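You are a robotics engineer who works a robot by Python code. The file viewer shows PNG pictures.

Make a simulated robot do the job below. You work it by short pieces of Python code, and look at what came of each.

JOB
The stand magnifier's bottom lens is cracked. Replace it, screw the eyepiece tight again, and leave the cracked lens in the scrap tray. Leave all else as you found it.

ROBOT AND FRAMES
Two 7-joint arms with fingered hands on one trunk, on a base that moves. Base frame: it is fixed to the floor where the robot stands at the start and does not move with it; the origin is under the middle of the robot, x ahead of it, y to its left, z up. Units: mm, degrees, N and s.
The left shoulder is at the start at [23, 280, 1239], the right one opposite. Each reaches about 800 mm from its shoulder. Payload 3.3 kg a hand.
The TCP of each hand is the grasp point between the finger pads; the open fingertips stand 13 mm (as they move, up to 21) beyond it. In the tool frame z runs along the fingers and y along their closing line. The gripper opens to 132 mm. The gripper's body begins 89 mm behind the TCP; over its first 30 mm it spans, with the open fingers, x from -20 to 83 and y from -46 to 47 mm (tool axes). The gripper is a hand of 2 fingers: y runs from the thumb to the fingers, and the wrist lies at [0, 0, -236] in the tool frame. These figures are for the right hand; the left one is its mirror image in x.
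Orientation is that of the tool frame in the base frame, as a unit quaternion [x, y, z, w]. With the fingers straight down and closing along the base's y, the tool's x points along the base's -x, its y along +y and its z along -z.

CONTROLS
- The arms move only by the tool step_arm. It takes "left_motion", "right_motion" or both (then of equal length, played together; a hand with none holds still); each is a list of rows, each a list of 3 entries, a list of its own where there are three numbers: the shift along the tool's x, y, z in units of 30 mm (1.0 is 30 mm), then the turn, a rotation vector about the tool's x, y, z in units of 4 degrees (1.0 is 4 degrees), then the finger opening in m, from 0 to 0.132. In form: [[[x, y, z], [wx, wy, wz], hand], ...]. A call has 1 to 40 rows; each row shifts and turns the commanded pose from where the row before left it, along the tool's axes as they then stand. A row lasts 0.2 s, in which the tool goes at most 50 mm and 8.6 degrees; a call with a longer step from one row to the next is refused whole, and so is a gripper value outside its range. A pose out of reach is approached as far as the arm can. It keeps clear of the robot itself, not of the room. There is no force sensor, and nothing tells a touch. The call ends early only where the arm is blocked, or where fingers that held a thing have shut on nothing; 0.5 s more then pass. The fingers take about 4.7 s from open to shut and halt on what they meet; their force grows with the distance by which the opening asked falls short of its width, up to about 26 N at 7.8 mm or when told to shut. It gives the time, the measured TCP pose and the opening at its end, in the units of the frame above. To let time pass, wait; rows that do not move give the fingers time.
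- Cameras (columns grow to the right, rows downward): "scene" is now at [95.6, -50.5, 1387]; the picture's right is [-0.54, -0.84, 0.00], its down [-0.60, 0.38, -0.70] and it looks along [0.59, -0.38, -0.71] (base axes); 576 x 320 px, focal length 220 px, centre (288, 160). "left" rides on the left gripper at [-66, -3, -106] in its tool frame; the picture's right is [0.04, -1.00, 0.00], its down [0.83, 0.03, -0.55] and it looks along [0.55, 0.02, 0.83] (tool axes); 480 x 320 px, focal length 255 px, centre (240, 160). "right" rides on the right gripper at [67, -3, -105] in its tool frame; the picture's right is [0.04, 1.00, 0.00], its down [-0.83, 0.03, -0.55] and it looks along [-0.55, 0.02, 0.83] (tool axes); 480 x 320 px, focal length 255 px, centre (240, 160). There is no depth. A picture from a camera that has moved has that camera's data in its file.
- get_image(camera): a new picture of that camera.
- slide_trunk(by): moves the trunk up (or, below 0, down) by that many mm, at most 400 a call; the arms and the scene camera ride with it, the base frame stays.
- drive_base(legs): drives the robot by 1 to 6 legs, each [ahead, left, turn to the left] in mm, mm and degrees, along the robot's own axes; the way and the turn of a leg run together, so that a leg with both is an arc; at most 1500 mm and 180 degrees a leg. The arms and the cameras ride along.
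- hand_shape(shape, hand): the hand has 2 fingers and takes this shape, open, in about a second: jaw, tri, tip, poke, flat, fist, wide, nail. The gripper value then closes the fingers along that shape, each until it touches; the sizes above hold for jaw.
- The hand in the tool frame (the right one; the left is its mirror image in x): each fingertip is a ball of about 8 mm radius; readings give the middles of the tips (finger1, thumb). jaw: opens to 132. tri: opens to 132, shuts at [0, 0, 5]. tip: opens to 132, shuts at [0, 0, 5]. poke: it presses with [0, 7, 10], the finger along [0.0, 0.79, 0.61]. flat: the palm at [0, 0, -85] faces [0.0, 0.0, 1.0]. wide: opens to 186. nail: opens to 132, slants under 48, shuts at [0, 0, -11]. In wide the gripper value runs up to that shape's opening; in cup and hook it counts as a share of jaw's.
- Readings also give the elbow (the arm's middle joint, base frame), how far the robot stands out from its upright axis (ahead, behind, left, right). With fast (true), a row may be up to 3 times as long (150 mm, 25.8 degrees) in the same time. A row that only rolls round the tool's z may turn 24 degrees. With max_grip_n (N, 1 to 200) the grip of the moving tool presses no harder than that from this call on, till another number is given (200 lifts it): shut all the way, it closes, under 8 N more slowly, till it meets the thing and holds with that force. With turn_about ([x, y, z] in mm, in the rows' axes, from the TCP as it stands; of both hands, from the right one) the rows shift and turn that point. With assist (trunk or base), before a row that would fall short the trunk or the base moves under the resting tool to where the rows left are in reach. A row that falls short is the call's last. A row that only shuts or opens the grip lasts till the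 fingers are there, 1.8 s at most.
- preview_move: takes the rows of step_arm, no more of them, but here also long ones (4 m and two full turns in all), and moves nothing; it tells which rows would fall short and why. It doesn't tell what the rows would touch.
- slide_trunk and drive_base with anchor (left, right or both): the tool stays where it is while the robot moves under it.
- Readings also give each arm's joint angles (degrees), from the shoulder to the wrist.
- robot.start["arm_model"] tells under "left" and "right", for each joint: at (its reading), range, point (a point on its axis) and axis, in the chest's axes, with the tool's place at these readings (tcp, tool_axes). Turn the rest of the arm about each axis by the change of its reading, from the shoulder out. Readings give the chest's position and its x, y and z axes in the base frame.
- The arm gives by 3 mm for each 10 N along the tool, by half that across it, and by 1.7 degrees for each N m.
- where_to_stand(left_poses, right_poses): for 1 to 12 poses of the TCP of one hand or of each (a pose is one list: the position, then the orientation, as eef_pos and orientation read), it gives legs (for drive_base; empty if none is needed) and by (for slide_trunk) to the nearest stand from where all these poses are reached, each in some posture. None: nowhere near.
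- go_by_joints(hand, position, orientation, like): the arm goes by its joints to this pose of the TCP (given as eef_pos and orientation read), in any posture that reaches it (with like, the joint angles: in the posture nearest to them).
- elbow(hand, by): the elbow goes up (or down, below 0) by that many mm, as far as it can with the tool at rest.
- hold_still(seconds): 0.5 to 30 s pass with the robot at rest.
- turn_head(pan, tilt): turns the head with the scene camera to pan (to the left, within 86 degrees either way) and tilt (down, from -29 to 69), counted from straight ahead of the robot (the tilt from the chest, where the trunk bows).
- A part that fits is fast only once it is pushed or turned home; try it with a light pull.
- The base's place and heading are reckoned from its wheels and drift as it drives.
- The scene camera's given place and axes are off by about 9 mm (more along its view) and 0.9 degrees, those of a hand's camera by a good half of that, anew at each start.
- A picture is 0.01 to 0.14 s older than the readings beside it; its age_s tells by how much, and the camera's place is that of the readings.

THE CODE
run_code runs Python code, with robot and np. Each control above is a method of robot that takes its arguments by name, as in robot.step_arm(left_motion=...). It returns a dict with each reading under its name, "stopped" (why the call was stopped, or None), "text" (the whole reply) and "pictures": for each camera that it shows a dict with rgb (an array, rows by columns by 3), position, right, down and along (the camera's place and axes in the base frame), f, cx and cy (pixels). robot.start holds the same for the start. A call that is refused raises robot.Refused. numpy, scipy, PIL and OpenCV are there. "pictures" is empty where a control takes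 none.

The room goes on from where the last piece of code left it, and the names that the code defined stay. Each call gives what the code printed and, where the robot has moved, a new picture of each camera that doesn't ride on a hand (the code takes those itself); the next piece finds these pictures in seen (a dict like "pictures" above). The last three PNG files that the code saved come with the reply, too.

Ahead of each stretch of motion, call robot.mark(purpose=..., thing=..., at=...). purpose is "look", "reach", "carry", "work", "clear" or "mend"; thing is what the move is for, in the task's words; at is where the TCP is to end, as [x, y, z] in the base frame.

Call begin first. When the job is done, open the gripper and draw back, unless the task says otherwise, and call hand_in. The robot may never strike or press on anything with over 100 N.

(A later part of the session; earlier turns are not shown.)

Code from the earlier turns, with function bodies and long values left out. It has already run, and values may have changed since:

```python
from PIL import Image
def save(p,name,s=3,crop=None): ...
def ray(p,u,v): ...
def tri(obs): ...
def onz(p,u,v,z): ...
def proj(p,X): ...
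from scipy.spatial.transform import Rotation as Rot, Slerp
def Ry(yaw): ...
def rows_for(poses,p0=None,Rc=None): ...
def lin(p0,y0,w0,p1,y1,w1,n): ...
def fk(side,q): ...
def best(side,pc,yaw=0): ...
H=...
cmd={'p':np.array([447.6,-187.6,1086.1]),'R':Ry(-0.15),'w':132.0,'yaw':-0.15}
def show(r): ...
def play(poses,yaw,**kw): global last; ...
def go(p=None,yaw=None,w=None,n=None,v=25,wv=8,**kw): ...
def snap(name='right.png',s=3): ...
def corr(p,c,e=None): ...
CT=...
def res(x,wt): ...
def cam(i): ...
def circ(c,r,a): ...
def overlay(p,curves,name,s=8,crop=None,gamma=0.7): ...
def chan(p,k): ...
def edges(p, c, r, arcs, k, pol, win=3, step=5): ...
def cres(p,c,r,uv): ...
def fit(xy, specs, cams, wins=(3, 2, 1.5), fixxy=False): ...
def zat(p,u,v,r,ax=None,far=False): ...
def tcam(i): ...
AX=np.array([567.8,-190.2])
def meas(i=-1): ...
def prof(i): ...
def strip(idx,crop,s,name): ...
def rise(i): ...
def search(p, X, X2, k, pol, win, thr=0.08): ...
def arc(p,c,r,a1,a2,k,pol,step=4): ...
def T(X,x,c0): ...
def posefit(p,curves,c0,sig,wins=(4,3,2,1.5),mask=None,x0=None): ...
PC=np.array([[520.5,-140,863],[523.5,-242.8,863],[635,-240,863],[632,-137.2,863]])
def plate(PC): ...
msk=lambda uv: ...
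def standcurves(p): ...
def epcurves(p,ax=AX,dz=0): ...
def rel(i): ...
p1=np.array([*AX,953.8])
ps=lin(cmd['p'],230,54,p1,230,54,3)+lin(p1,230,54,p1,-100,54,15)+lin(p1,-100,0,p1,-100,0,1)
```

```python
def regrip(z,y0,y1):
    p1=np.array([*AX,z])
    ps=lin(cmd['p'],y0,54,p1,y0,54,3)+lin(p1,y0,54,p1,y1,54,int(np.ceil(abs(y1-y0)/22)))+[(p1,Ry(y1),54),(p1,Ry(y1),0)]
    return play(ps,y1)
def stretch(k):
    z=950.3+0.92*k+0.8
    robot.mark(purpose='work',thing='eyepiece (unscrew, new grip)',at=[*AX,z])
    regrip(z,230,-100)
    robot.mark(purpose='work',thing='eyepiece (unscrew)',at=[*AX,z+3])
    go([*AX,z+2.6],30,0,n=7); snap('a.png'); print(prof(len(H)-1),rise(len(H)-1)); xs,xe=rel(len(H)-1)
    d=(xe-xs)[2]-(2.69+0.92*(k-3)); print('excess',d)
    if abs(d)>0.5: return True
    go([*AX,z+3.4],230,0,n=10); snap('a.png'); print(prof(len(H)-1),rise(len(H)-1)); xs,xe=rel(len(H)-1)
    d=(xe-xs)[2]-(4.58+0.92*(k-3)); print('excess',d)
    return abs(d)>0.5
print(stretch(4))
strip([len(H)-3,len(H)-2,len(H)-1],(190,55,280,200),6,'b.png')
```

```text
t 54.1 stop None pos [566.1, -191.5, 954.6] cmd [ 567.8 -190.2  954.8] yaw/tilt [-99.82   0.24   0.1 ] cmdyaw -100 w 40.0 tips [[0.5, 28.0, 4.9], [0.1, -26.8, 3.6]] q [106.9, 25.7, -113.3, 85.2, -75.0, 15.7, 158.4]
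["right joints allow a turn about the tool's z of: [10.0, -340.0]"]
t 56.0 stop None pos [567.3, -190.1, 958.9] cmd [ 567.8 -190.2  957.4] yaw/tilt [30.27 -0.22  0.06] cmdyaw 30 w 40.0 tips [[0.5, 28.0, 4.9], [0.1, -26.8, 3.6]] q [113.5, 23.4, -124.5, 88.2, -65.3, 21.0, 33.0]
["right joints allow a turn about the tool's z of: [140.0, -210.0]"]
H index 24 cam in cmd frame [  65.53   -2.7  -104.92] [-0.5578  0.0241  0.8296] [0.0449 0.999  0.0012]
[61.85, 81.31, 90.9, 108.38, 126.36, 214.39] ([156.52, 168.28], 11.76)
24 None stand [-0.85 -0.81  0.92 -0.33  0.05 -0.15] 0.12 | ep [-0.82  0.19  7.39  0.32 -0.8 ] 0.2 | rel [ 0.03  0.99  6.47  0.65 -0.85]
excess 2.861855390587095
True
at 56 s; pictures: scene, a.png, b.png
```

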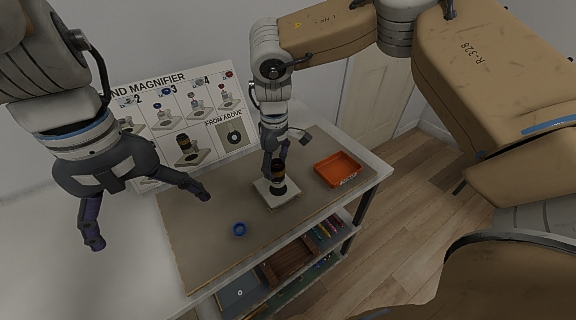

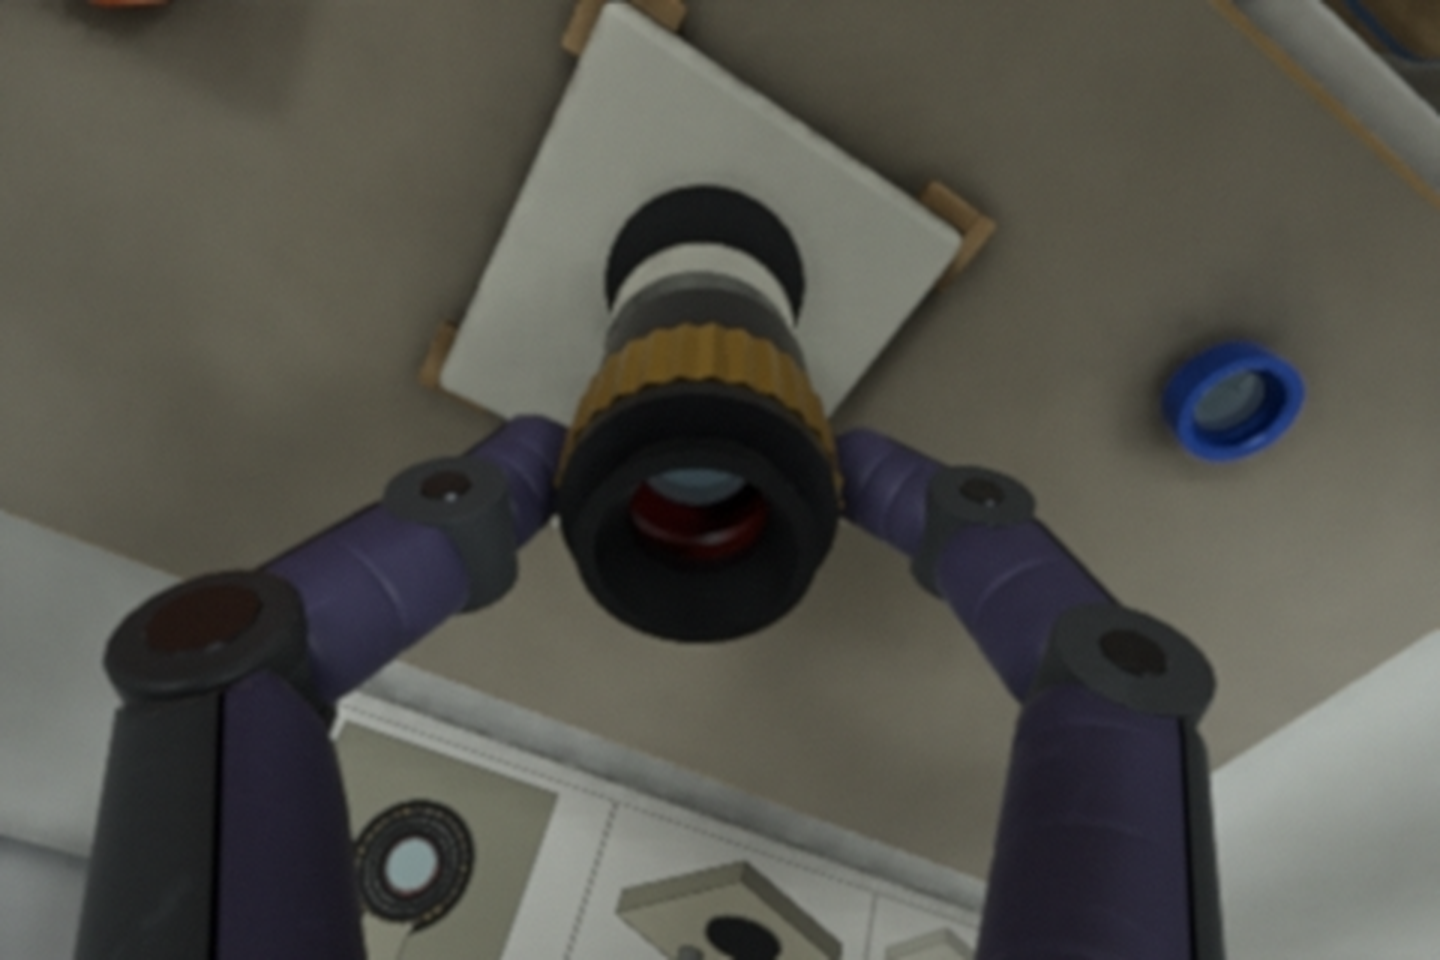

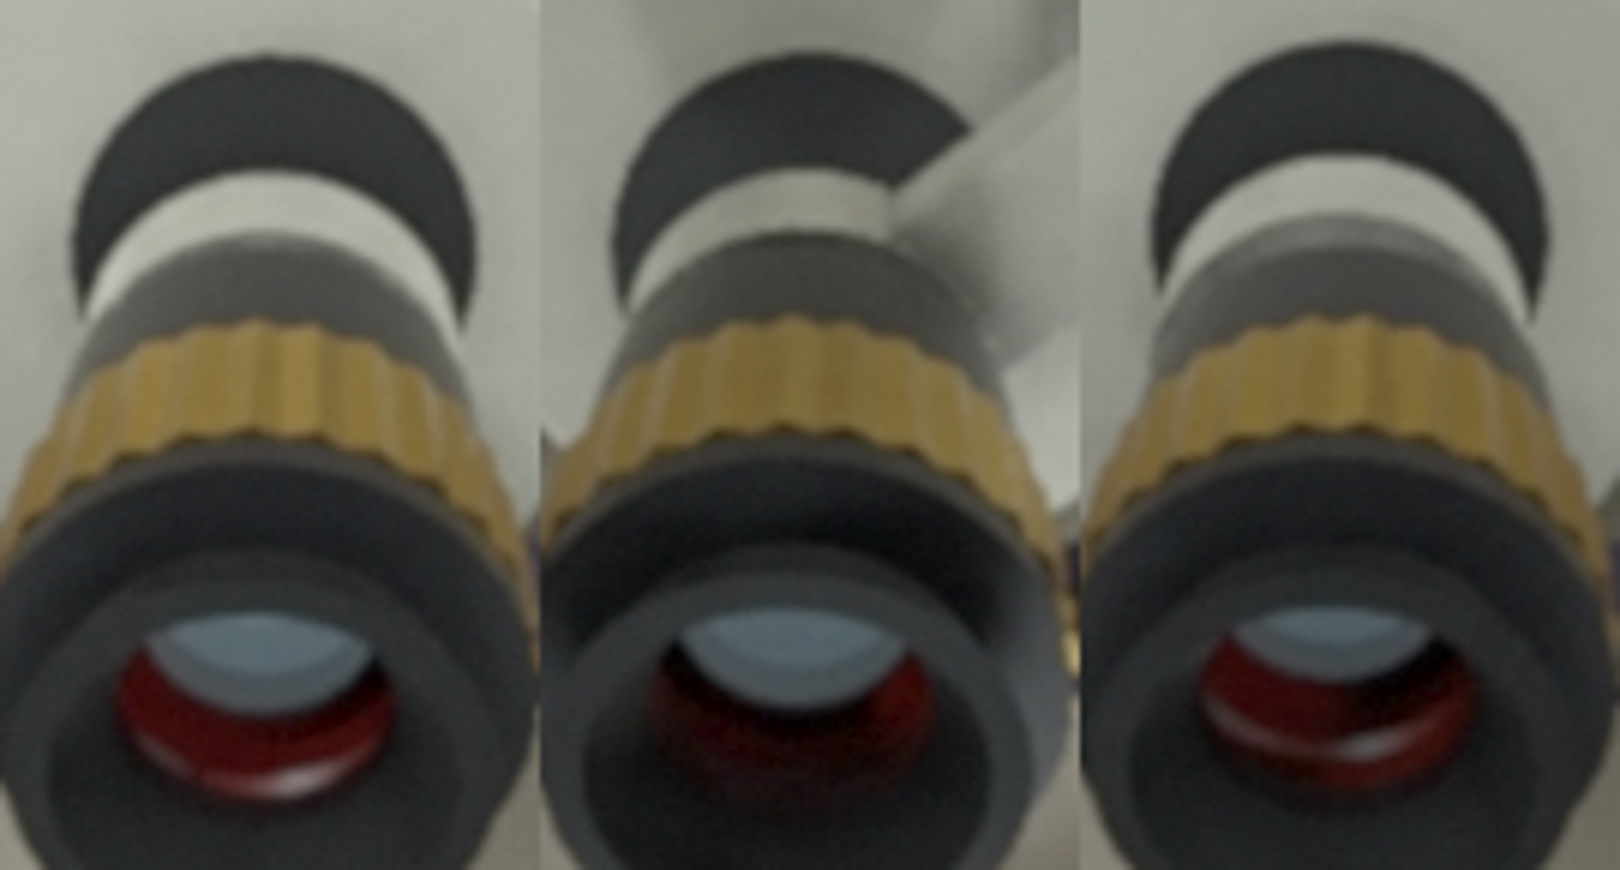

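```python
robot.mark(purpose='carry',thing='eyepiece',at=[567.8,-191,1014])
go([567.8,-191,982],None,None,n=5); snap('a.png')
go([567.8,-191,1014],None,None,n=5); snap('b.png')
Sx=robot.get_image(camera='scene')['pictures']['scene'];save(Sx,'c.png',12,(240,130,320,220))
```

```text
t 57.3 stop None pos [566.9, -192.1, 981.4] cmd [ 567.8 -191.   982. ] yaw/tilt [29.91 -0.05  0.25] cmdyaw 30 w 40.0 tips [[0.5, 28.0, 4.9], [0.1, -26.8, 3.6]] q [116.4, 23.9, -123.7, 88.5, -67.5, 23.5, 32.4]
["right joints allow a turn about the tool's z of: [140.0, -210.0]"]
H index 25 cam in cmd frame [  69.02   -3.34 -104.3 ] [-0.555   0.023   0.8316] [ 0.038   0.9993 -0.0022]
t 58.9 stop None pos [568.1, -191.5, 1013.8] cmd [ 567.8 -191.  1014. ] yaw/tilt [29.91  0.06  0.22] cmdyaw 30 w 40.0 tips [[0.5, 28.0, 4.9], [0.1, -26.8, 3.6]] q [120.1, 23.2, -122.6, 87.3, -70.8, 27.4, 31.1]
["right joints allow a turn about the tool's z of: [140.0, -210.0]"]
H index 26 cam in cmd frame [  66.07   -2.04 -104.2 ] [-0.5544  0.0236  0.8319] [ 0.0406  0.9991 -0.0013]
at 59 s; pictures: scene, a.png, b.png, c.png
```

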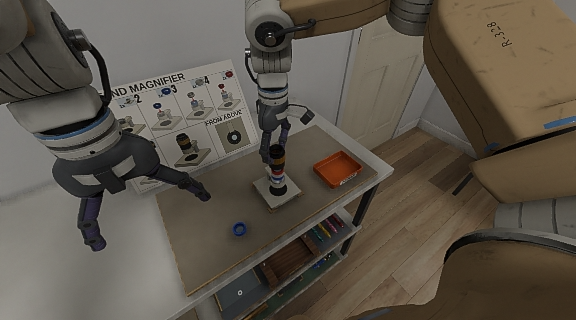

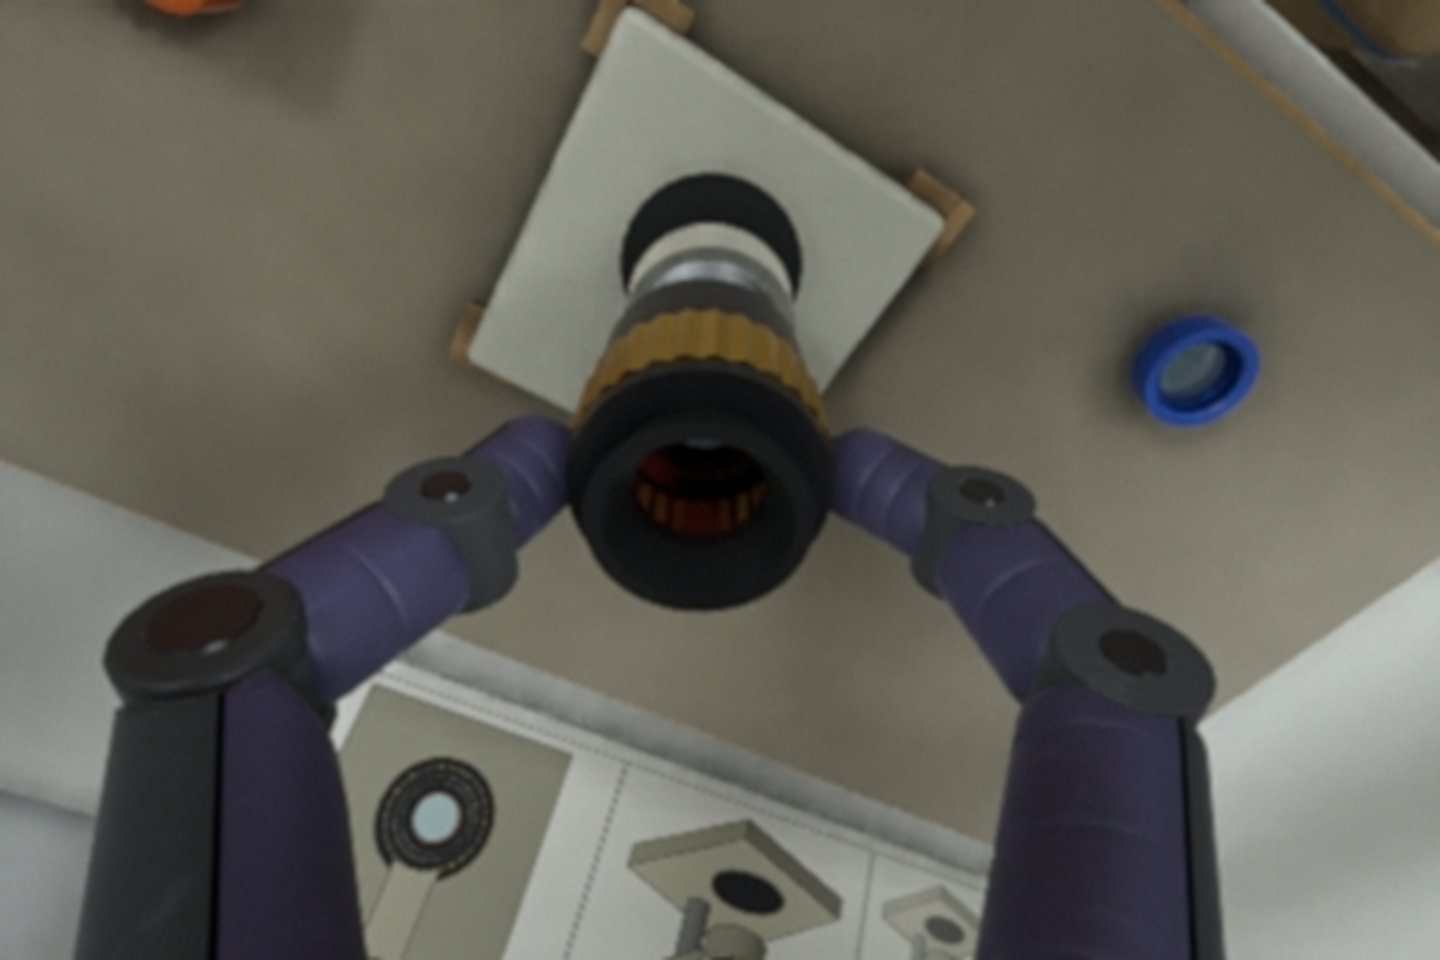

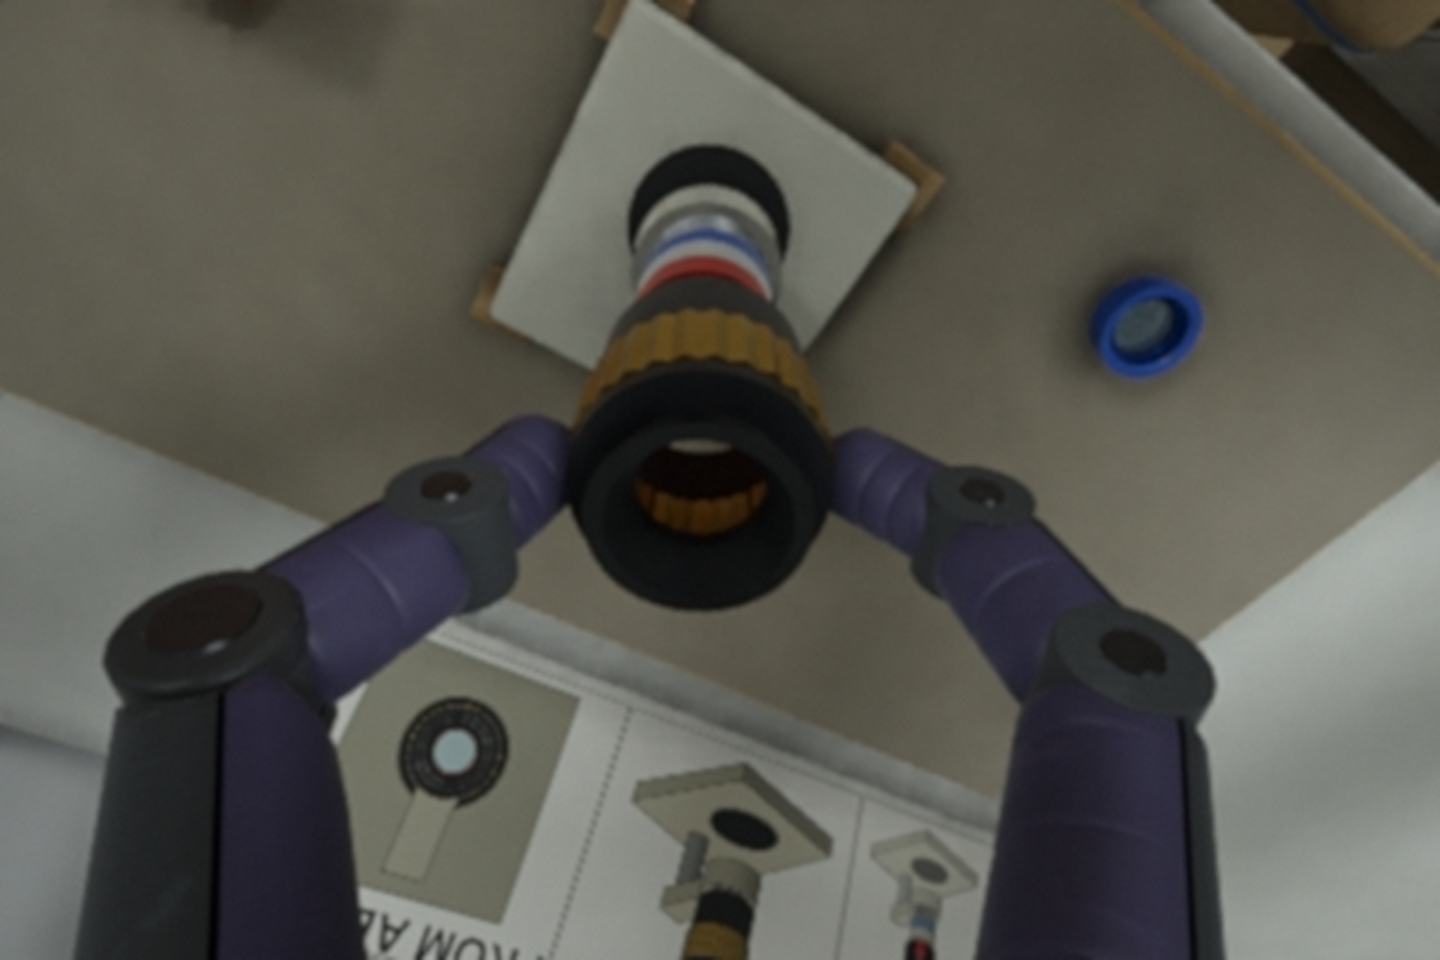

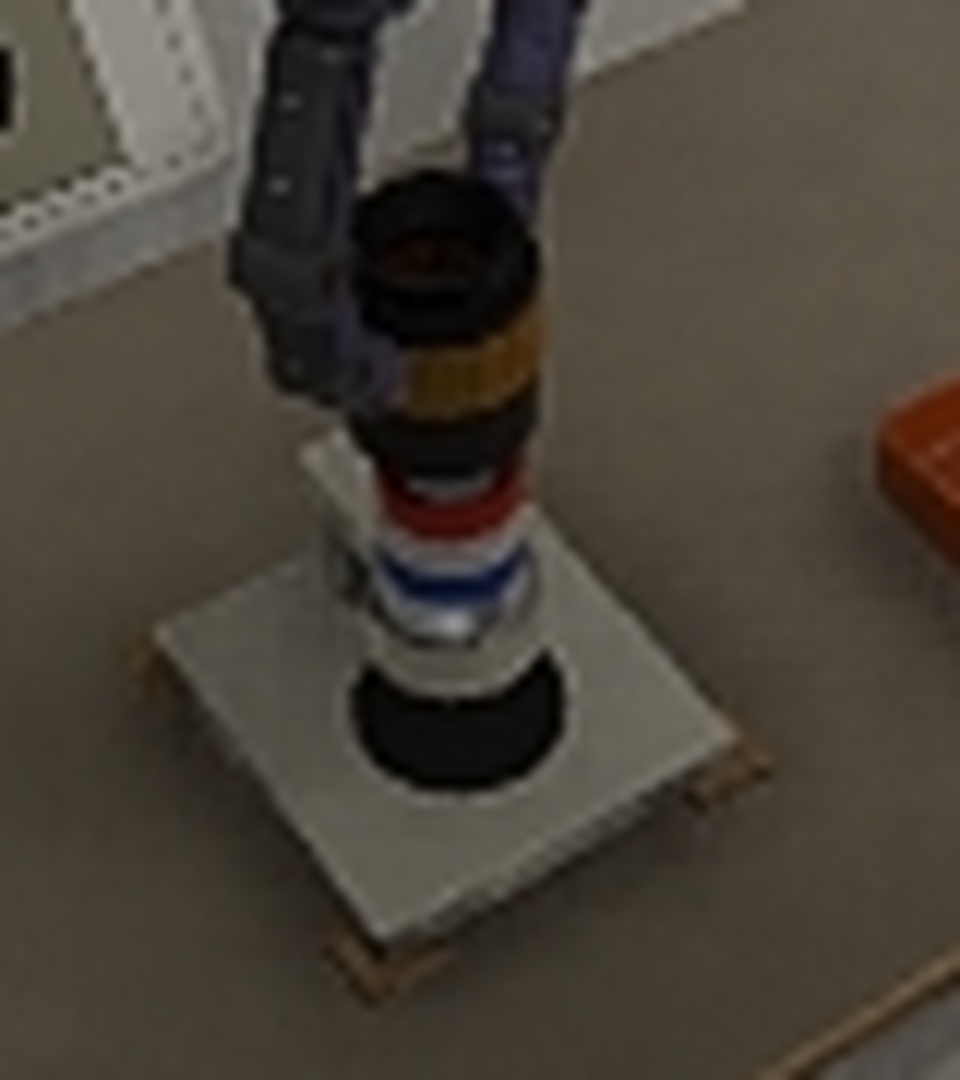

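```python
# calibrate the eyepiece model on pictures where it sits on the thread (vertical), cameras located by the stand
def loccam(i):
    p=tcam(i);c0=np.r_[AX,940]
    xs,e1,n1=posefit(p,standcurves(p),c0,[10,10,10,.3,.3,3],mask=msk)
    Ri=Rot.from_rotvec(np.radians(xs[3:6])).inv();q=dict(p)
    q.update(position=Ri.apply(p['position']-xs[:3]-c0)+c0,right=Ri.apply(p['right']),down=Ri.apply(p['down']),along=Ri.apply(p['along']));return q
lc=[loccam(i) for i in (4,5,6)]
spE=[('goldbot',935.7,22.3,[(-50,50)],'y',-1,2,.5),('goldtop',956.3,22,[(-60,60)],'y',1,2,.5),('top',969,17.4,[(120,150),(210,240)],'g',1,3,3),('sh',960.5,21.5,[(92,112),(-112,-92)],'g',1,3,1),('ap',960,11,[(-45,45)],'g',-1,3,1)]
xm=fit(AX,spE,lc+[cam(1),cam(2),cam(3)],wins=(5,4,3,2),fixxy=True)
def epcurves(p,ax=None,dz=0,bot=True):
    ax=AX if ax is None else ax
    cs=[arc(p,[*ax,xm[2+2*j]+dz],xm[3+2*j],a1,a2,s_[4],s_[5],2) for j,s_ in enumerate(spE[:4]) for a1,a2 in (s_[3] if j!=2 else [(120,240)])]
    if bot: cs.append(arc(p,[*ax,913+dz],20.9,-56,56,'g',1,2))
    return cs
ims=[]
for i in (24,25,26):
    p=tcam(i);dz=H[i]['cp'][2]-950;c0=np.r_[AX,945+dz];cs=epcurves(p,dz=dz)
    xe,e,n=posefit(p,cs,c0,[10,10,20,5,5,.01],wins=(10,8,6,4,3,2,1.5));print(i,np.round(xe,2),e,n)
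    ims.append(np.array(overlay(p,[T(c[0],xe,c0) for c in cs],None,5,crop=(175,55,290,225))))
Image.fromarray(np.hstack(ims)).save('a.png')
```

```text
xy [ 567.8 -190.2] rms px 0.64 [('goldbot', 935.3, 22.23, 126), ('goldtop', 955.7, 21.89, 129), ('top', 969.7, 17.47, 83), ('sh', 961.0, 21.49, 60), ('ap', 964.2, 12.32, 110)]
24 [-0.37  0.48 -1.54  0.09 -0.29 -0.  ] 0.1090674874413265 240
crop (175, 55, 290, 225) 5
25 [-0.09 -0.27 -8.97 -0.03 -1.49  0.  ] 0.10940365034154068 245
crop (175, 55, 290, 225) 5
26 [-0.24 -0.29 -8.96 -0.12 -0.76 -0.  ] 0.1344687803872957 227
crop (175, 55, 290, 225) 5
at 59 s; pictures: a.png
```

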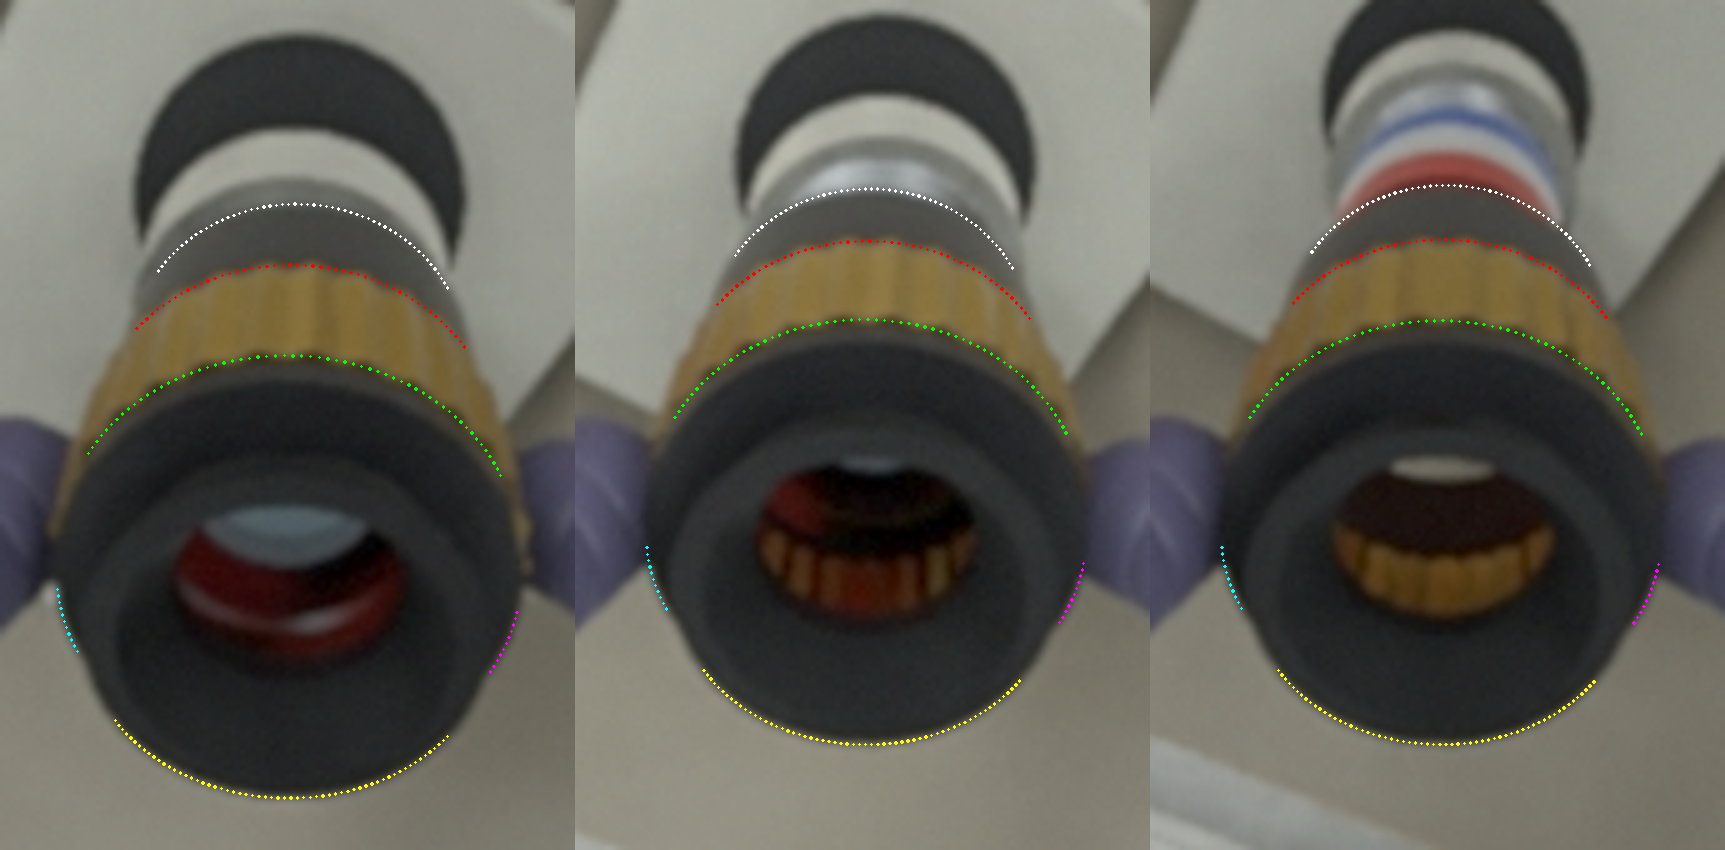

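```python
def mcam(i):
    q=cam(i);h=H[i];q['position']=q['position']+(meas(i)+Rot.from_quat(h['q']).apply(CT['position'])-h['pic']['position']);return q
print(tri([(cam(1),315+26.3,90+26.3),(mcam(8),743/3,707/3),(mcam(18),1245/3,415/3),(mcam(26),1151/3,331/3)]))
X=tri([(cam(1),315+26.3,90+26.3),(mcam(8),743/3,707/3),(mcam(18),1245/3,415/3),(mcam(26),1151/3,331/3)])[0]
spL=[('bot',X[2]-11,17,[(-70,70)],'b',-1,5,2),('top',X[2],17,[(110,250)],'b',-1,5,2)]
idx=[8,18,19,22,24,25,26,7]
xl=fit(X[:2],spL,[cam(1)]+[mcam(i) for i in idx],wins=(4,3,2))
print('mat FL',tri([(cam(1),1416/3,192/3),(mcam(8),792/3,903/3),(mcam(13),1230/3,797/3)]))
print('mat BR',tri([(cam(2),536/3,790/3),(cam(3),862/3,815/3)]))
print('tray',tri([(cam(1),385/3,262/3),(cam(2),380/3,335/3)]),tri([(cam(1),418/3,462/3),(cam(2),535/3,505/3),(cam(3),636/3,545/3),(mcam(5),805/3,685/3)]))
for uv in [(385,262),(418,462),(60,258),(150,460)]: print(onz(cam(1),uv[0]/3,uv[1]/3,875))
a=np.arange(0,360,6)
ims=[overlay(mcam(i),[circ(np.r_[xl[:2],xl[2+2*j]],xl[3+2*j],a) for j in range(2)],None,9,crop=tuple(int(v) for v in np.r_[proj(mcam(i),X)-30,proj(mcam(i),X)+30])) for i in (8,18,26)]
Image.fromarray(np.hstack([np.array(m) for m in ims])).save('a.png')
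save(H[26]['pic'],'b.png',14,(200,42,275,112))
for i in (24,25,26):
    p=tcam(i);print(posefit(p,plate(PC)+[arc(p,[*AX,864.1],26.6,-84,84,'g',1),arc(p,[*AX,892.8],21.14,-56,56,'g',-1)],np.r_[AX,940],[10,10,10,.3,.3,3],mask=msk))
```

```text
(array([512.8986503 , -42.04082432, 865.79780844]), [0.11703457328757708, 0.39744960208687957, 0.6066808481408761, 0.3079253667074469])
xy [513.53 -41.52] rms px 0.64 [('bot', 855.3, 16.36, 236), ('top', 867.3, 16.67, 239)]
mat FL (array([441.10104936, 113.16643435, 849.85401617]), [0.3081395335049171, 1.6712904508867186, 1.759794162142495])
mat BR (array([ 777.54802304, -496.5017158 ,  843.93237749]), [0.15148717878513102, 0.15148717878499418])
tray (array([ 484.58985245, -324.17654408,  871.97296377]), [1.4215738732483134, 1.4215738732485512]) (array([ 581.07577809, -324.28214234,  874.59020122]), [0.6510879076516203, 0.9652543210514242, 3.0991685212204345, 1.631128504403137])
[ 482.54526289 -321.64073999  875.        ]
[ 580.82877513 -324.7997024   875.        ]
[ 486.86196108 -456.14146633  875.        ]
[ 585.5154388  -454.72099525  875.        ]
crop (217, 206, 277, 266) 9
crop (384, 108, 444, 168) 9
crop (353, 80, 413, 140) 9
(array([ 0.70544878, -0.15566163,  0.86035054, -0.84610359,  1.97327302,
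       -0.2759109 ]), 0.1952780147752263, 176)
(array([ 0.84065425,  1.29040558,  2.9298896 , -0.94606743,  1.40853419,
        0.03438904]), 0.18944217037714678, 178)
(array([-0.17599205, -1.01215702,  2.3337544 , -0.75815503,  1.31603813,
        0.01857823]), 0.10104506438588402, 176)
at 59 s; pictures: a.png, b.png
```

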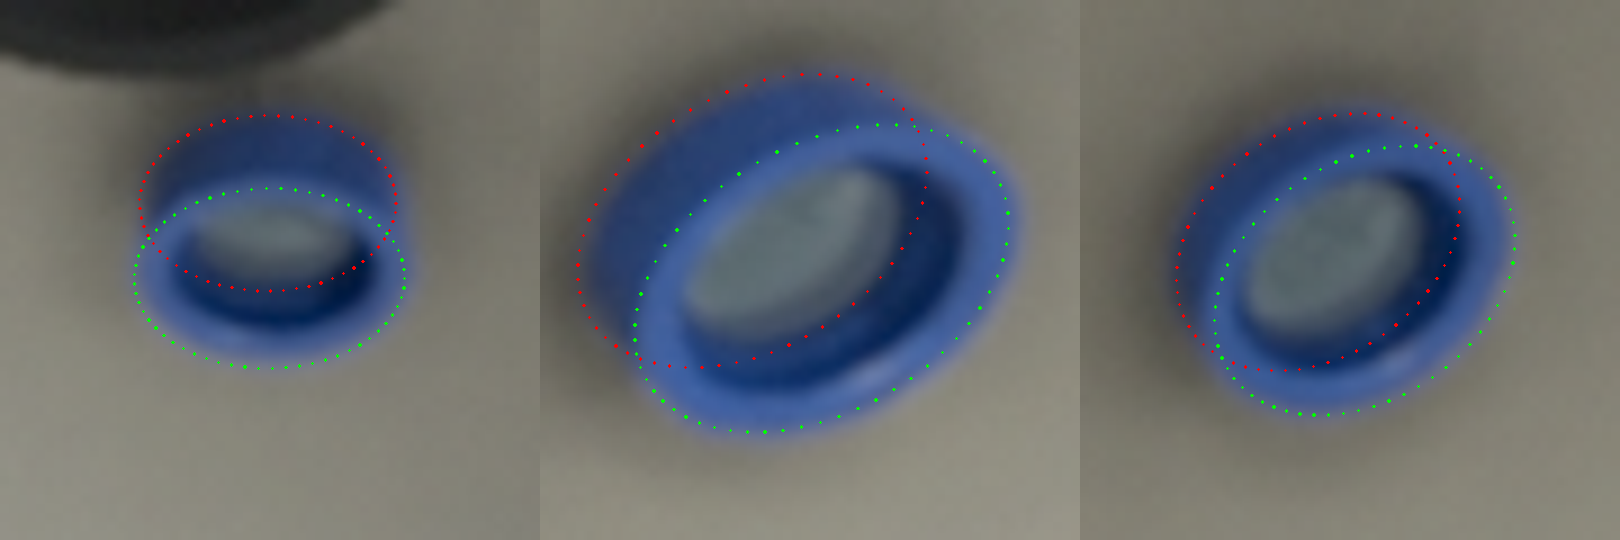

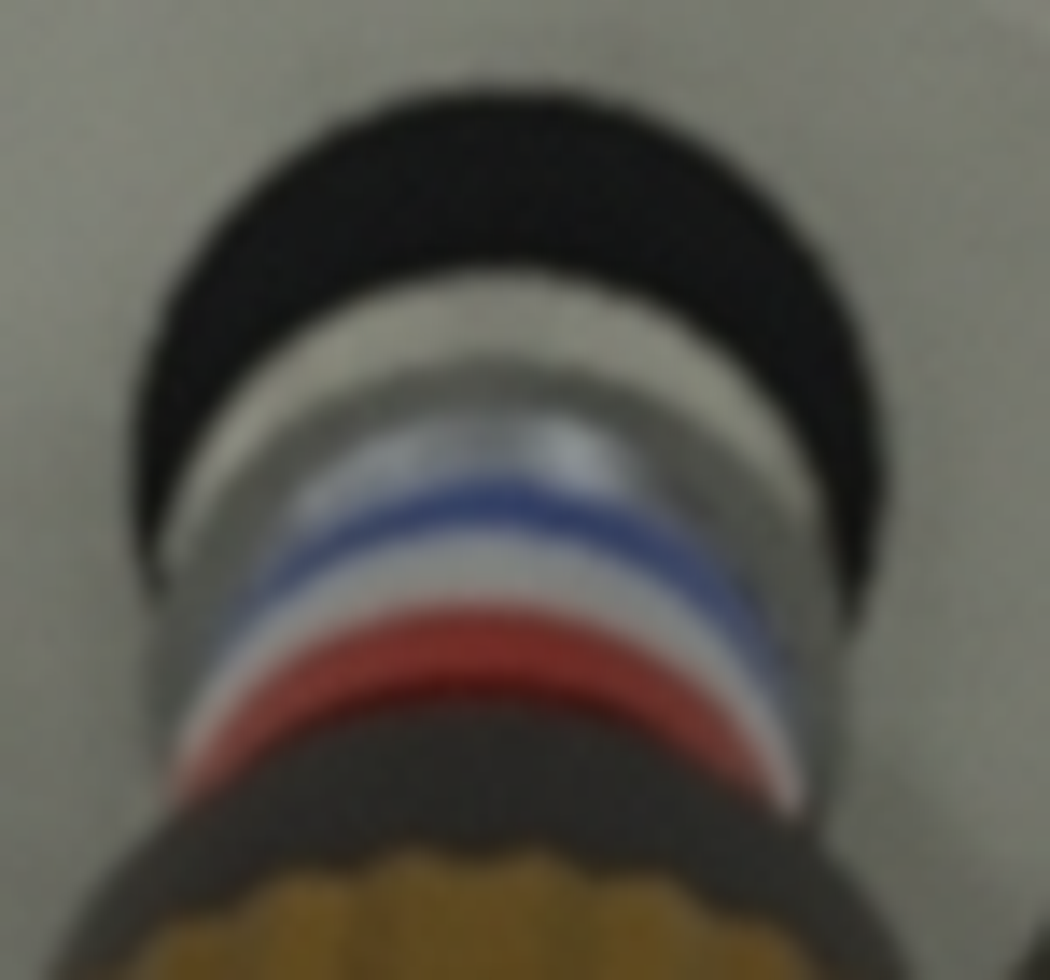

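```python
from scipy.interpolate import PchipInterpolator
def path(pts,yaw=None,w=None,n=None,v=22,r=18,wfrac=(0,1),yfrac=(0,1),**kw):
    # polyline with rounded corners and eased speed
    yaw=cmd['yaw'] if yaw is None else yaw; w=cmd['w'] if w is None else w
    Q=[cmd['p']]+[np.array(q,float) for q in pts];D=[Q[0]]
    for i in range(1,len(Q)-1):
        a,b=Q[i-1]-Q[i],Q[i+1]-Q[i];la,lb=np.linalg.norm(a),np.linalg.norm(b)
        A=Q[i]+a/la*min(r,la*.5);B=Q[i]+b/lb*min(r,lb*.5)
        D+=[(1-t)**2*A+2*t*(1-t)*Q[i]+t*t*B for t in np.linspace(0,1,12)]
    D=np.array(D+[Q[-1]]);sl=np.r_[0,np.cumsum(np.linalg.norm(np.diff(D,axis=0),axis=1))]
    if n is None: n=int(max(2,np.ceil(sl[-1]/v),np.ceil(abs(yaw-cmd['yaw'])/(yfrac[1]-yfrac[0])/8)))
    ps=[]
    for t in np.linspace(0,1,n+1)[1:]:
        e=0.3*t+0.7*(3*t*t-2*t**3);q=np.array([np.interp(e*sl[-1],sl,D[:,k]) for k in range(3)])
        ty=np.clip((t-yfrac[0])/(yfrac[1]-yfrac[0]),0,1);tw=np.clip((t-wfrac[0])/(wfrac[1]-wfrac[0]),0,1)
        ps.append((q,Ry(cmd['yaw']+(yaw-cmd['yaw'])*ty),cmd['w']+(w-cmd['w'])*tw))
    pv=robot.preview_move(right_motion=rows_for(ps))['text']
    if 'would fall short' in pv: print(pv); raise Exception('short')
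    return play(ps,yaw,**kw)
EPX=np.array([590.,-76.])
robot.mark(purpose='carry',thing='eyepiece',at=[*EPX,900])
path([[569,-185,1023],[*EPX,1018],[*EPX,908]],yaw=0,r=35,v=20); snap('a.png')
def eppose(i=-1,off=-9,name=None):
    i=i%len(H);p=tcam(i);dz=H[i]['cp'][2]-950;ax=H[i]['cp'][:2];c0=np.r_[ax,945+dz];cs=epcurves(p,ax=ax,dz=dz)
    xe,e,n=posefit(p,cs,c0,[10,10,20,5,5,.01],wins=(8,6,4,3,2,1.5),x0=[0,0,off,0,0,0]);print('ep in hand',i,np.round(xe,2),round(e,2),n)
    if name: overlay(p,[T(c[0],xe,c0) for c in cs],name,5,crop=(150,45,320,230))
    return xe
eppose()
```

```text
t 62.2 stop None pos [587.0, -76.7, 908.5] cmd [590. -76. 908.] yaw/tilt [-0.11 -0.11 -0.11] cmdyaw 0 w 40.0 tips [[0.5, 28.0, 4.9], [0.1, -26.8, 3.6]] q [100.8, 3.1, -118.5, 66.5, -67.7, 19.6, 65.0]
["right joints allow a turn about the tool's z of: [120.0, -250.0]"]
H index 27 cam in cmd frame [  69.    -3.2 -105.5] [-0.5535  0.0208  0.8327] [0.0401 0.9992 0.0017]
ep in hand 27 [ 0.08  0.54 -8.94 -0.43 -0.72  0.  ] 0.1 252
at 62 s; pictures: scene, a.png
```

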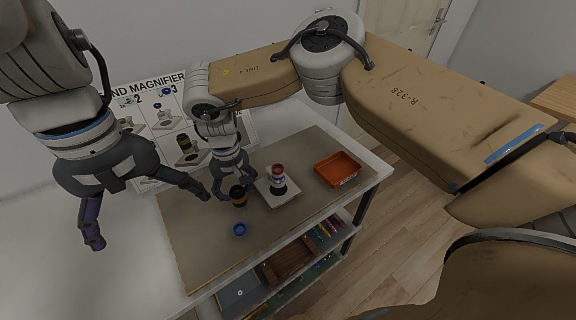

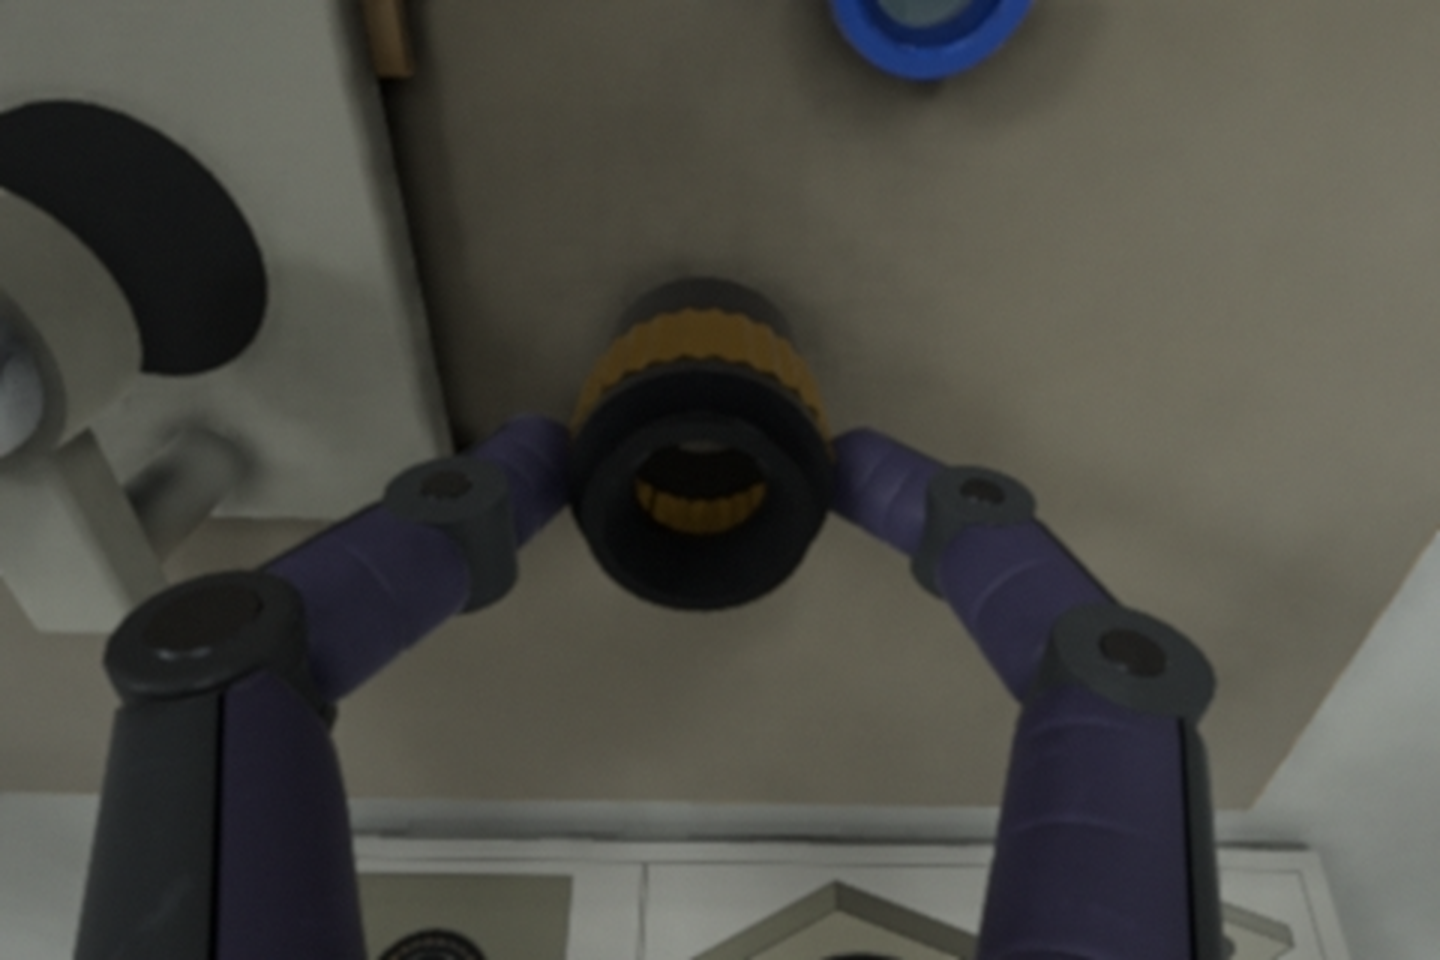

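```python
go([*EPX,899],n=3); snap('a.png'); xe=eppose(); print(prof(-1)[3:],meas())
```

```text
t 63.3 stop None pos [587.6, -76.6, 899.0] cmd [590. -76. 899.] yaw/tilt [-0.11 -0.11 -0.11] cmdyaw 0 w 40.0 tips [[0.5, 28.0, 4.9], [0.1, -26.8, 3.6]] q [99.6, 2.7, -118.9, 65.7, -67.0, 19.0, 64.8]
["right joints allow a turn about the tool's z of: [120.0, -250.0]"]
H index 28 cam in cmd frame [  68.1   -2.  -103.9] [-0.5528  0.021   0.8331] [0.0386 0.9992 0.0005]
ep in hand 28 [ 0.05  0.53 -8.89 -0.54 -0.68 -0.  ] 0.1 250
code16:6: RuntimeWarning: invalid value encountered in scalar divide
  col=im[:,229:239].mean(1);vs=np.arange(v0-5,v0+5,.02);v=map_coordinates(col,[vs-.5],order=3);d=np.gradient(v)*pol;w=np.clip(d-.5*d.max(),0,None);out.append(round(float((w*vs).sum()/w.sum()),2))
[103.8, 121.26, 213.54] [588.25776408 -75.97184368 898.51407961]
at 63 s; pictures: scene, a.png
```

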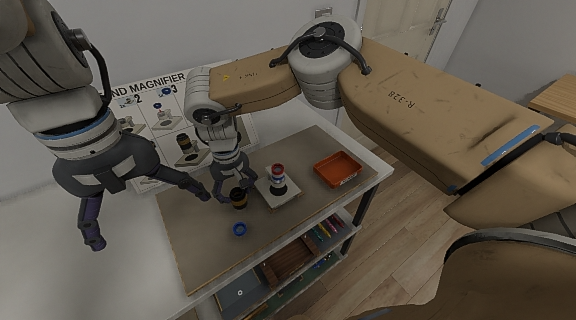

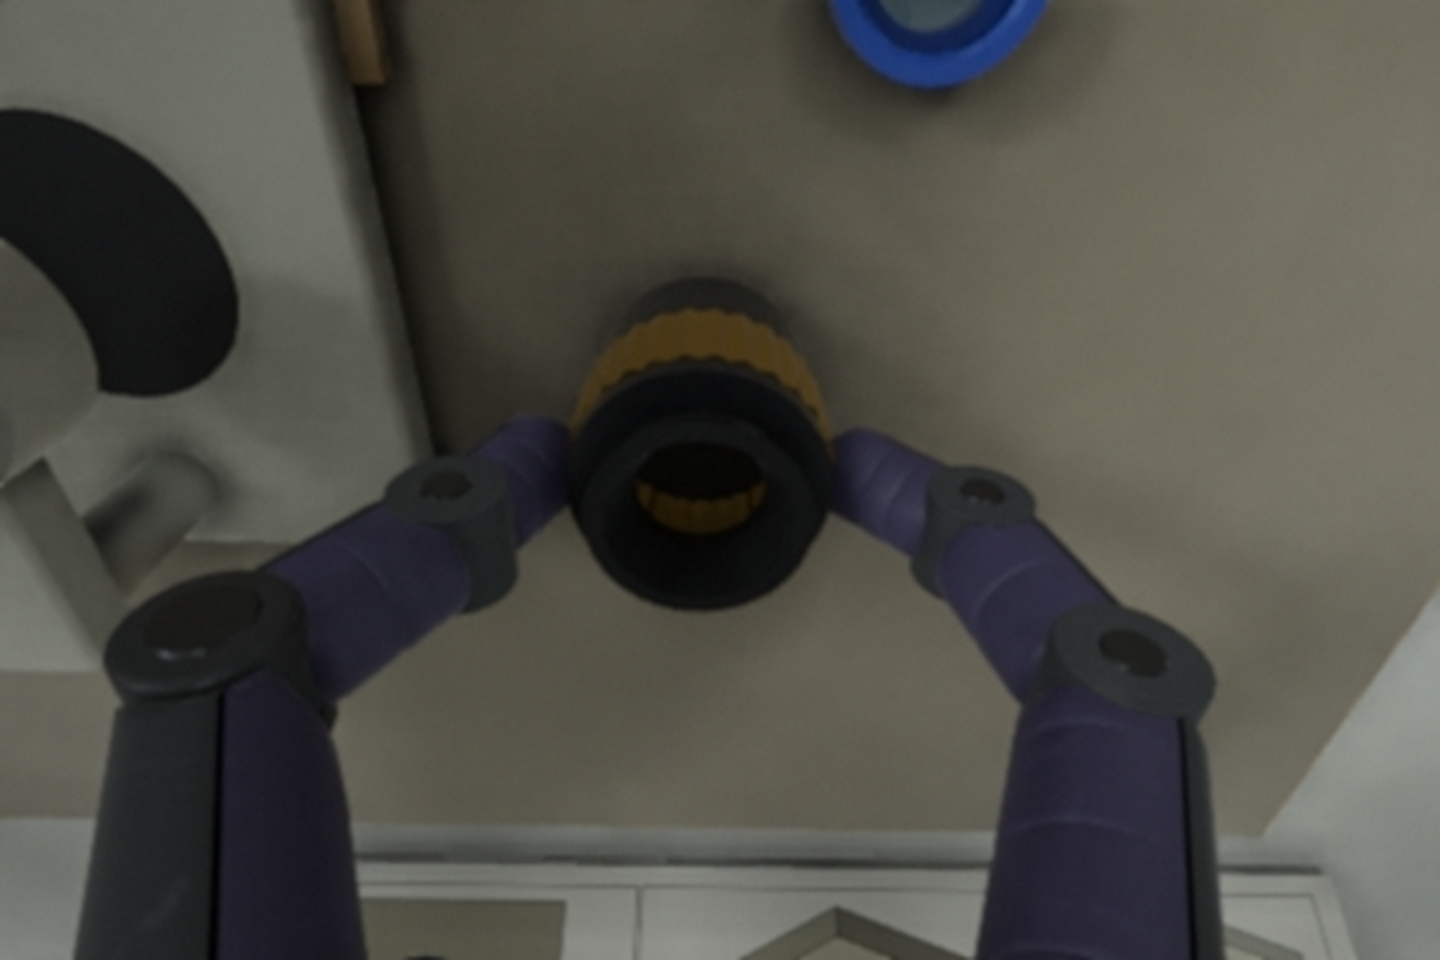

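```python
for k in range(3):
    go([*EPX,cmd['p'][2]-2.5],n=1); snap('a.png'); xe=eppose(); print(meas())
    if xe[2]>-8.7: break
```

```text
t 63.8 stop None pos [588.4, -75.5, 895.7] cmd [590.  -76.  896.5] yaw/tilt [-0.11 -0.11 -0.11] cmdyaw 0 w 40.0 tips [[0.5, 28.0, 4.9], [0.1, -26.8, 3.6]] q [99.2, 2.5, -119.1, 65.1, -66.8, 19.1, 64.5]
["right joints allow a turn about the tool's z of: [120.0, -250.0]"]
H index 29 cam in cmd frame [  68.2   -2.8 -105. ] [-0.5528  0.0207  0.833 ] [0.0406 0.9992 0.0022]
ep in hand 29 [ 0.03  0.54 -8.87 -0.51 -0.68 -0.  ] 0.1 252
[588.60776408 -75.82184368 896.16407961]
t 64.3 stop None pos [587.8, -77.1, 893.9] cmd [590. -76. 894.] yaw/tilt [-0.11 -0.11 -0.11] cmdyaw 0 w 40.0 tips [[0.5, 28.0, 4.9], [0.1, -26.8, 3.6]] q [99.0, 2.6, -119.1, 65.2, -66.7, 18.8, 64.6]
["right joints allow a turn about the tool's z of: [120.0, -250.0]"]
H index 30 cam in cmd frame [  67.6   -3.4 -104.6] [-0.5535  0.0217  0.8326] [0.0394 0.9992 0.0002]
ep in hand 30 [ 0.06  0.53 -8.89 -0.55 -0.68  0.  ] 0.2 252
[588.60776408 -76.92184368 893.81407961]
t 64.7 stop None pos [589.6, -77.0, 894.1] cmd [590.  -76.  891.5] yaw/tilt [-0.11 -0.11 -0.  ] cmdyaw 0 w 40.0 tips [[0.5, 28.0, 4.9], [0.1, -26.8, 3.6]] q [98.9, 2.6, -119.2, 65.0, -66.5, 18.7, 64.4]
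["right joints allow a turn about the tool's z of: [120.0, -250.0]"]
H index 31 cam in cmd frame [  67.7   -2.6 -107.4] [-0.5549  0.0223  0.8316] [ 0.0398  0.9992 -0.0001]
ep in hand 31 [-0.03  0.61 -8.47 -0.07 -0.01  0.  ] 0.12 252
[589.45786618 -76.36690787 894.06690787]
at 65 s; pictures: scene, a.png
```

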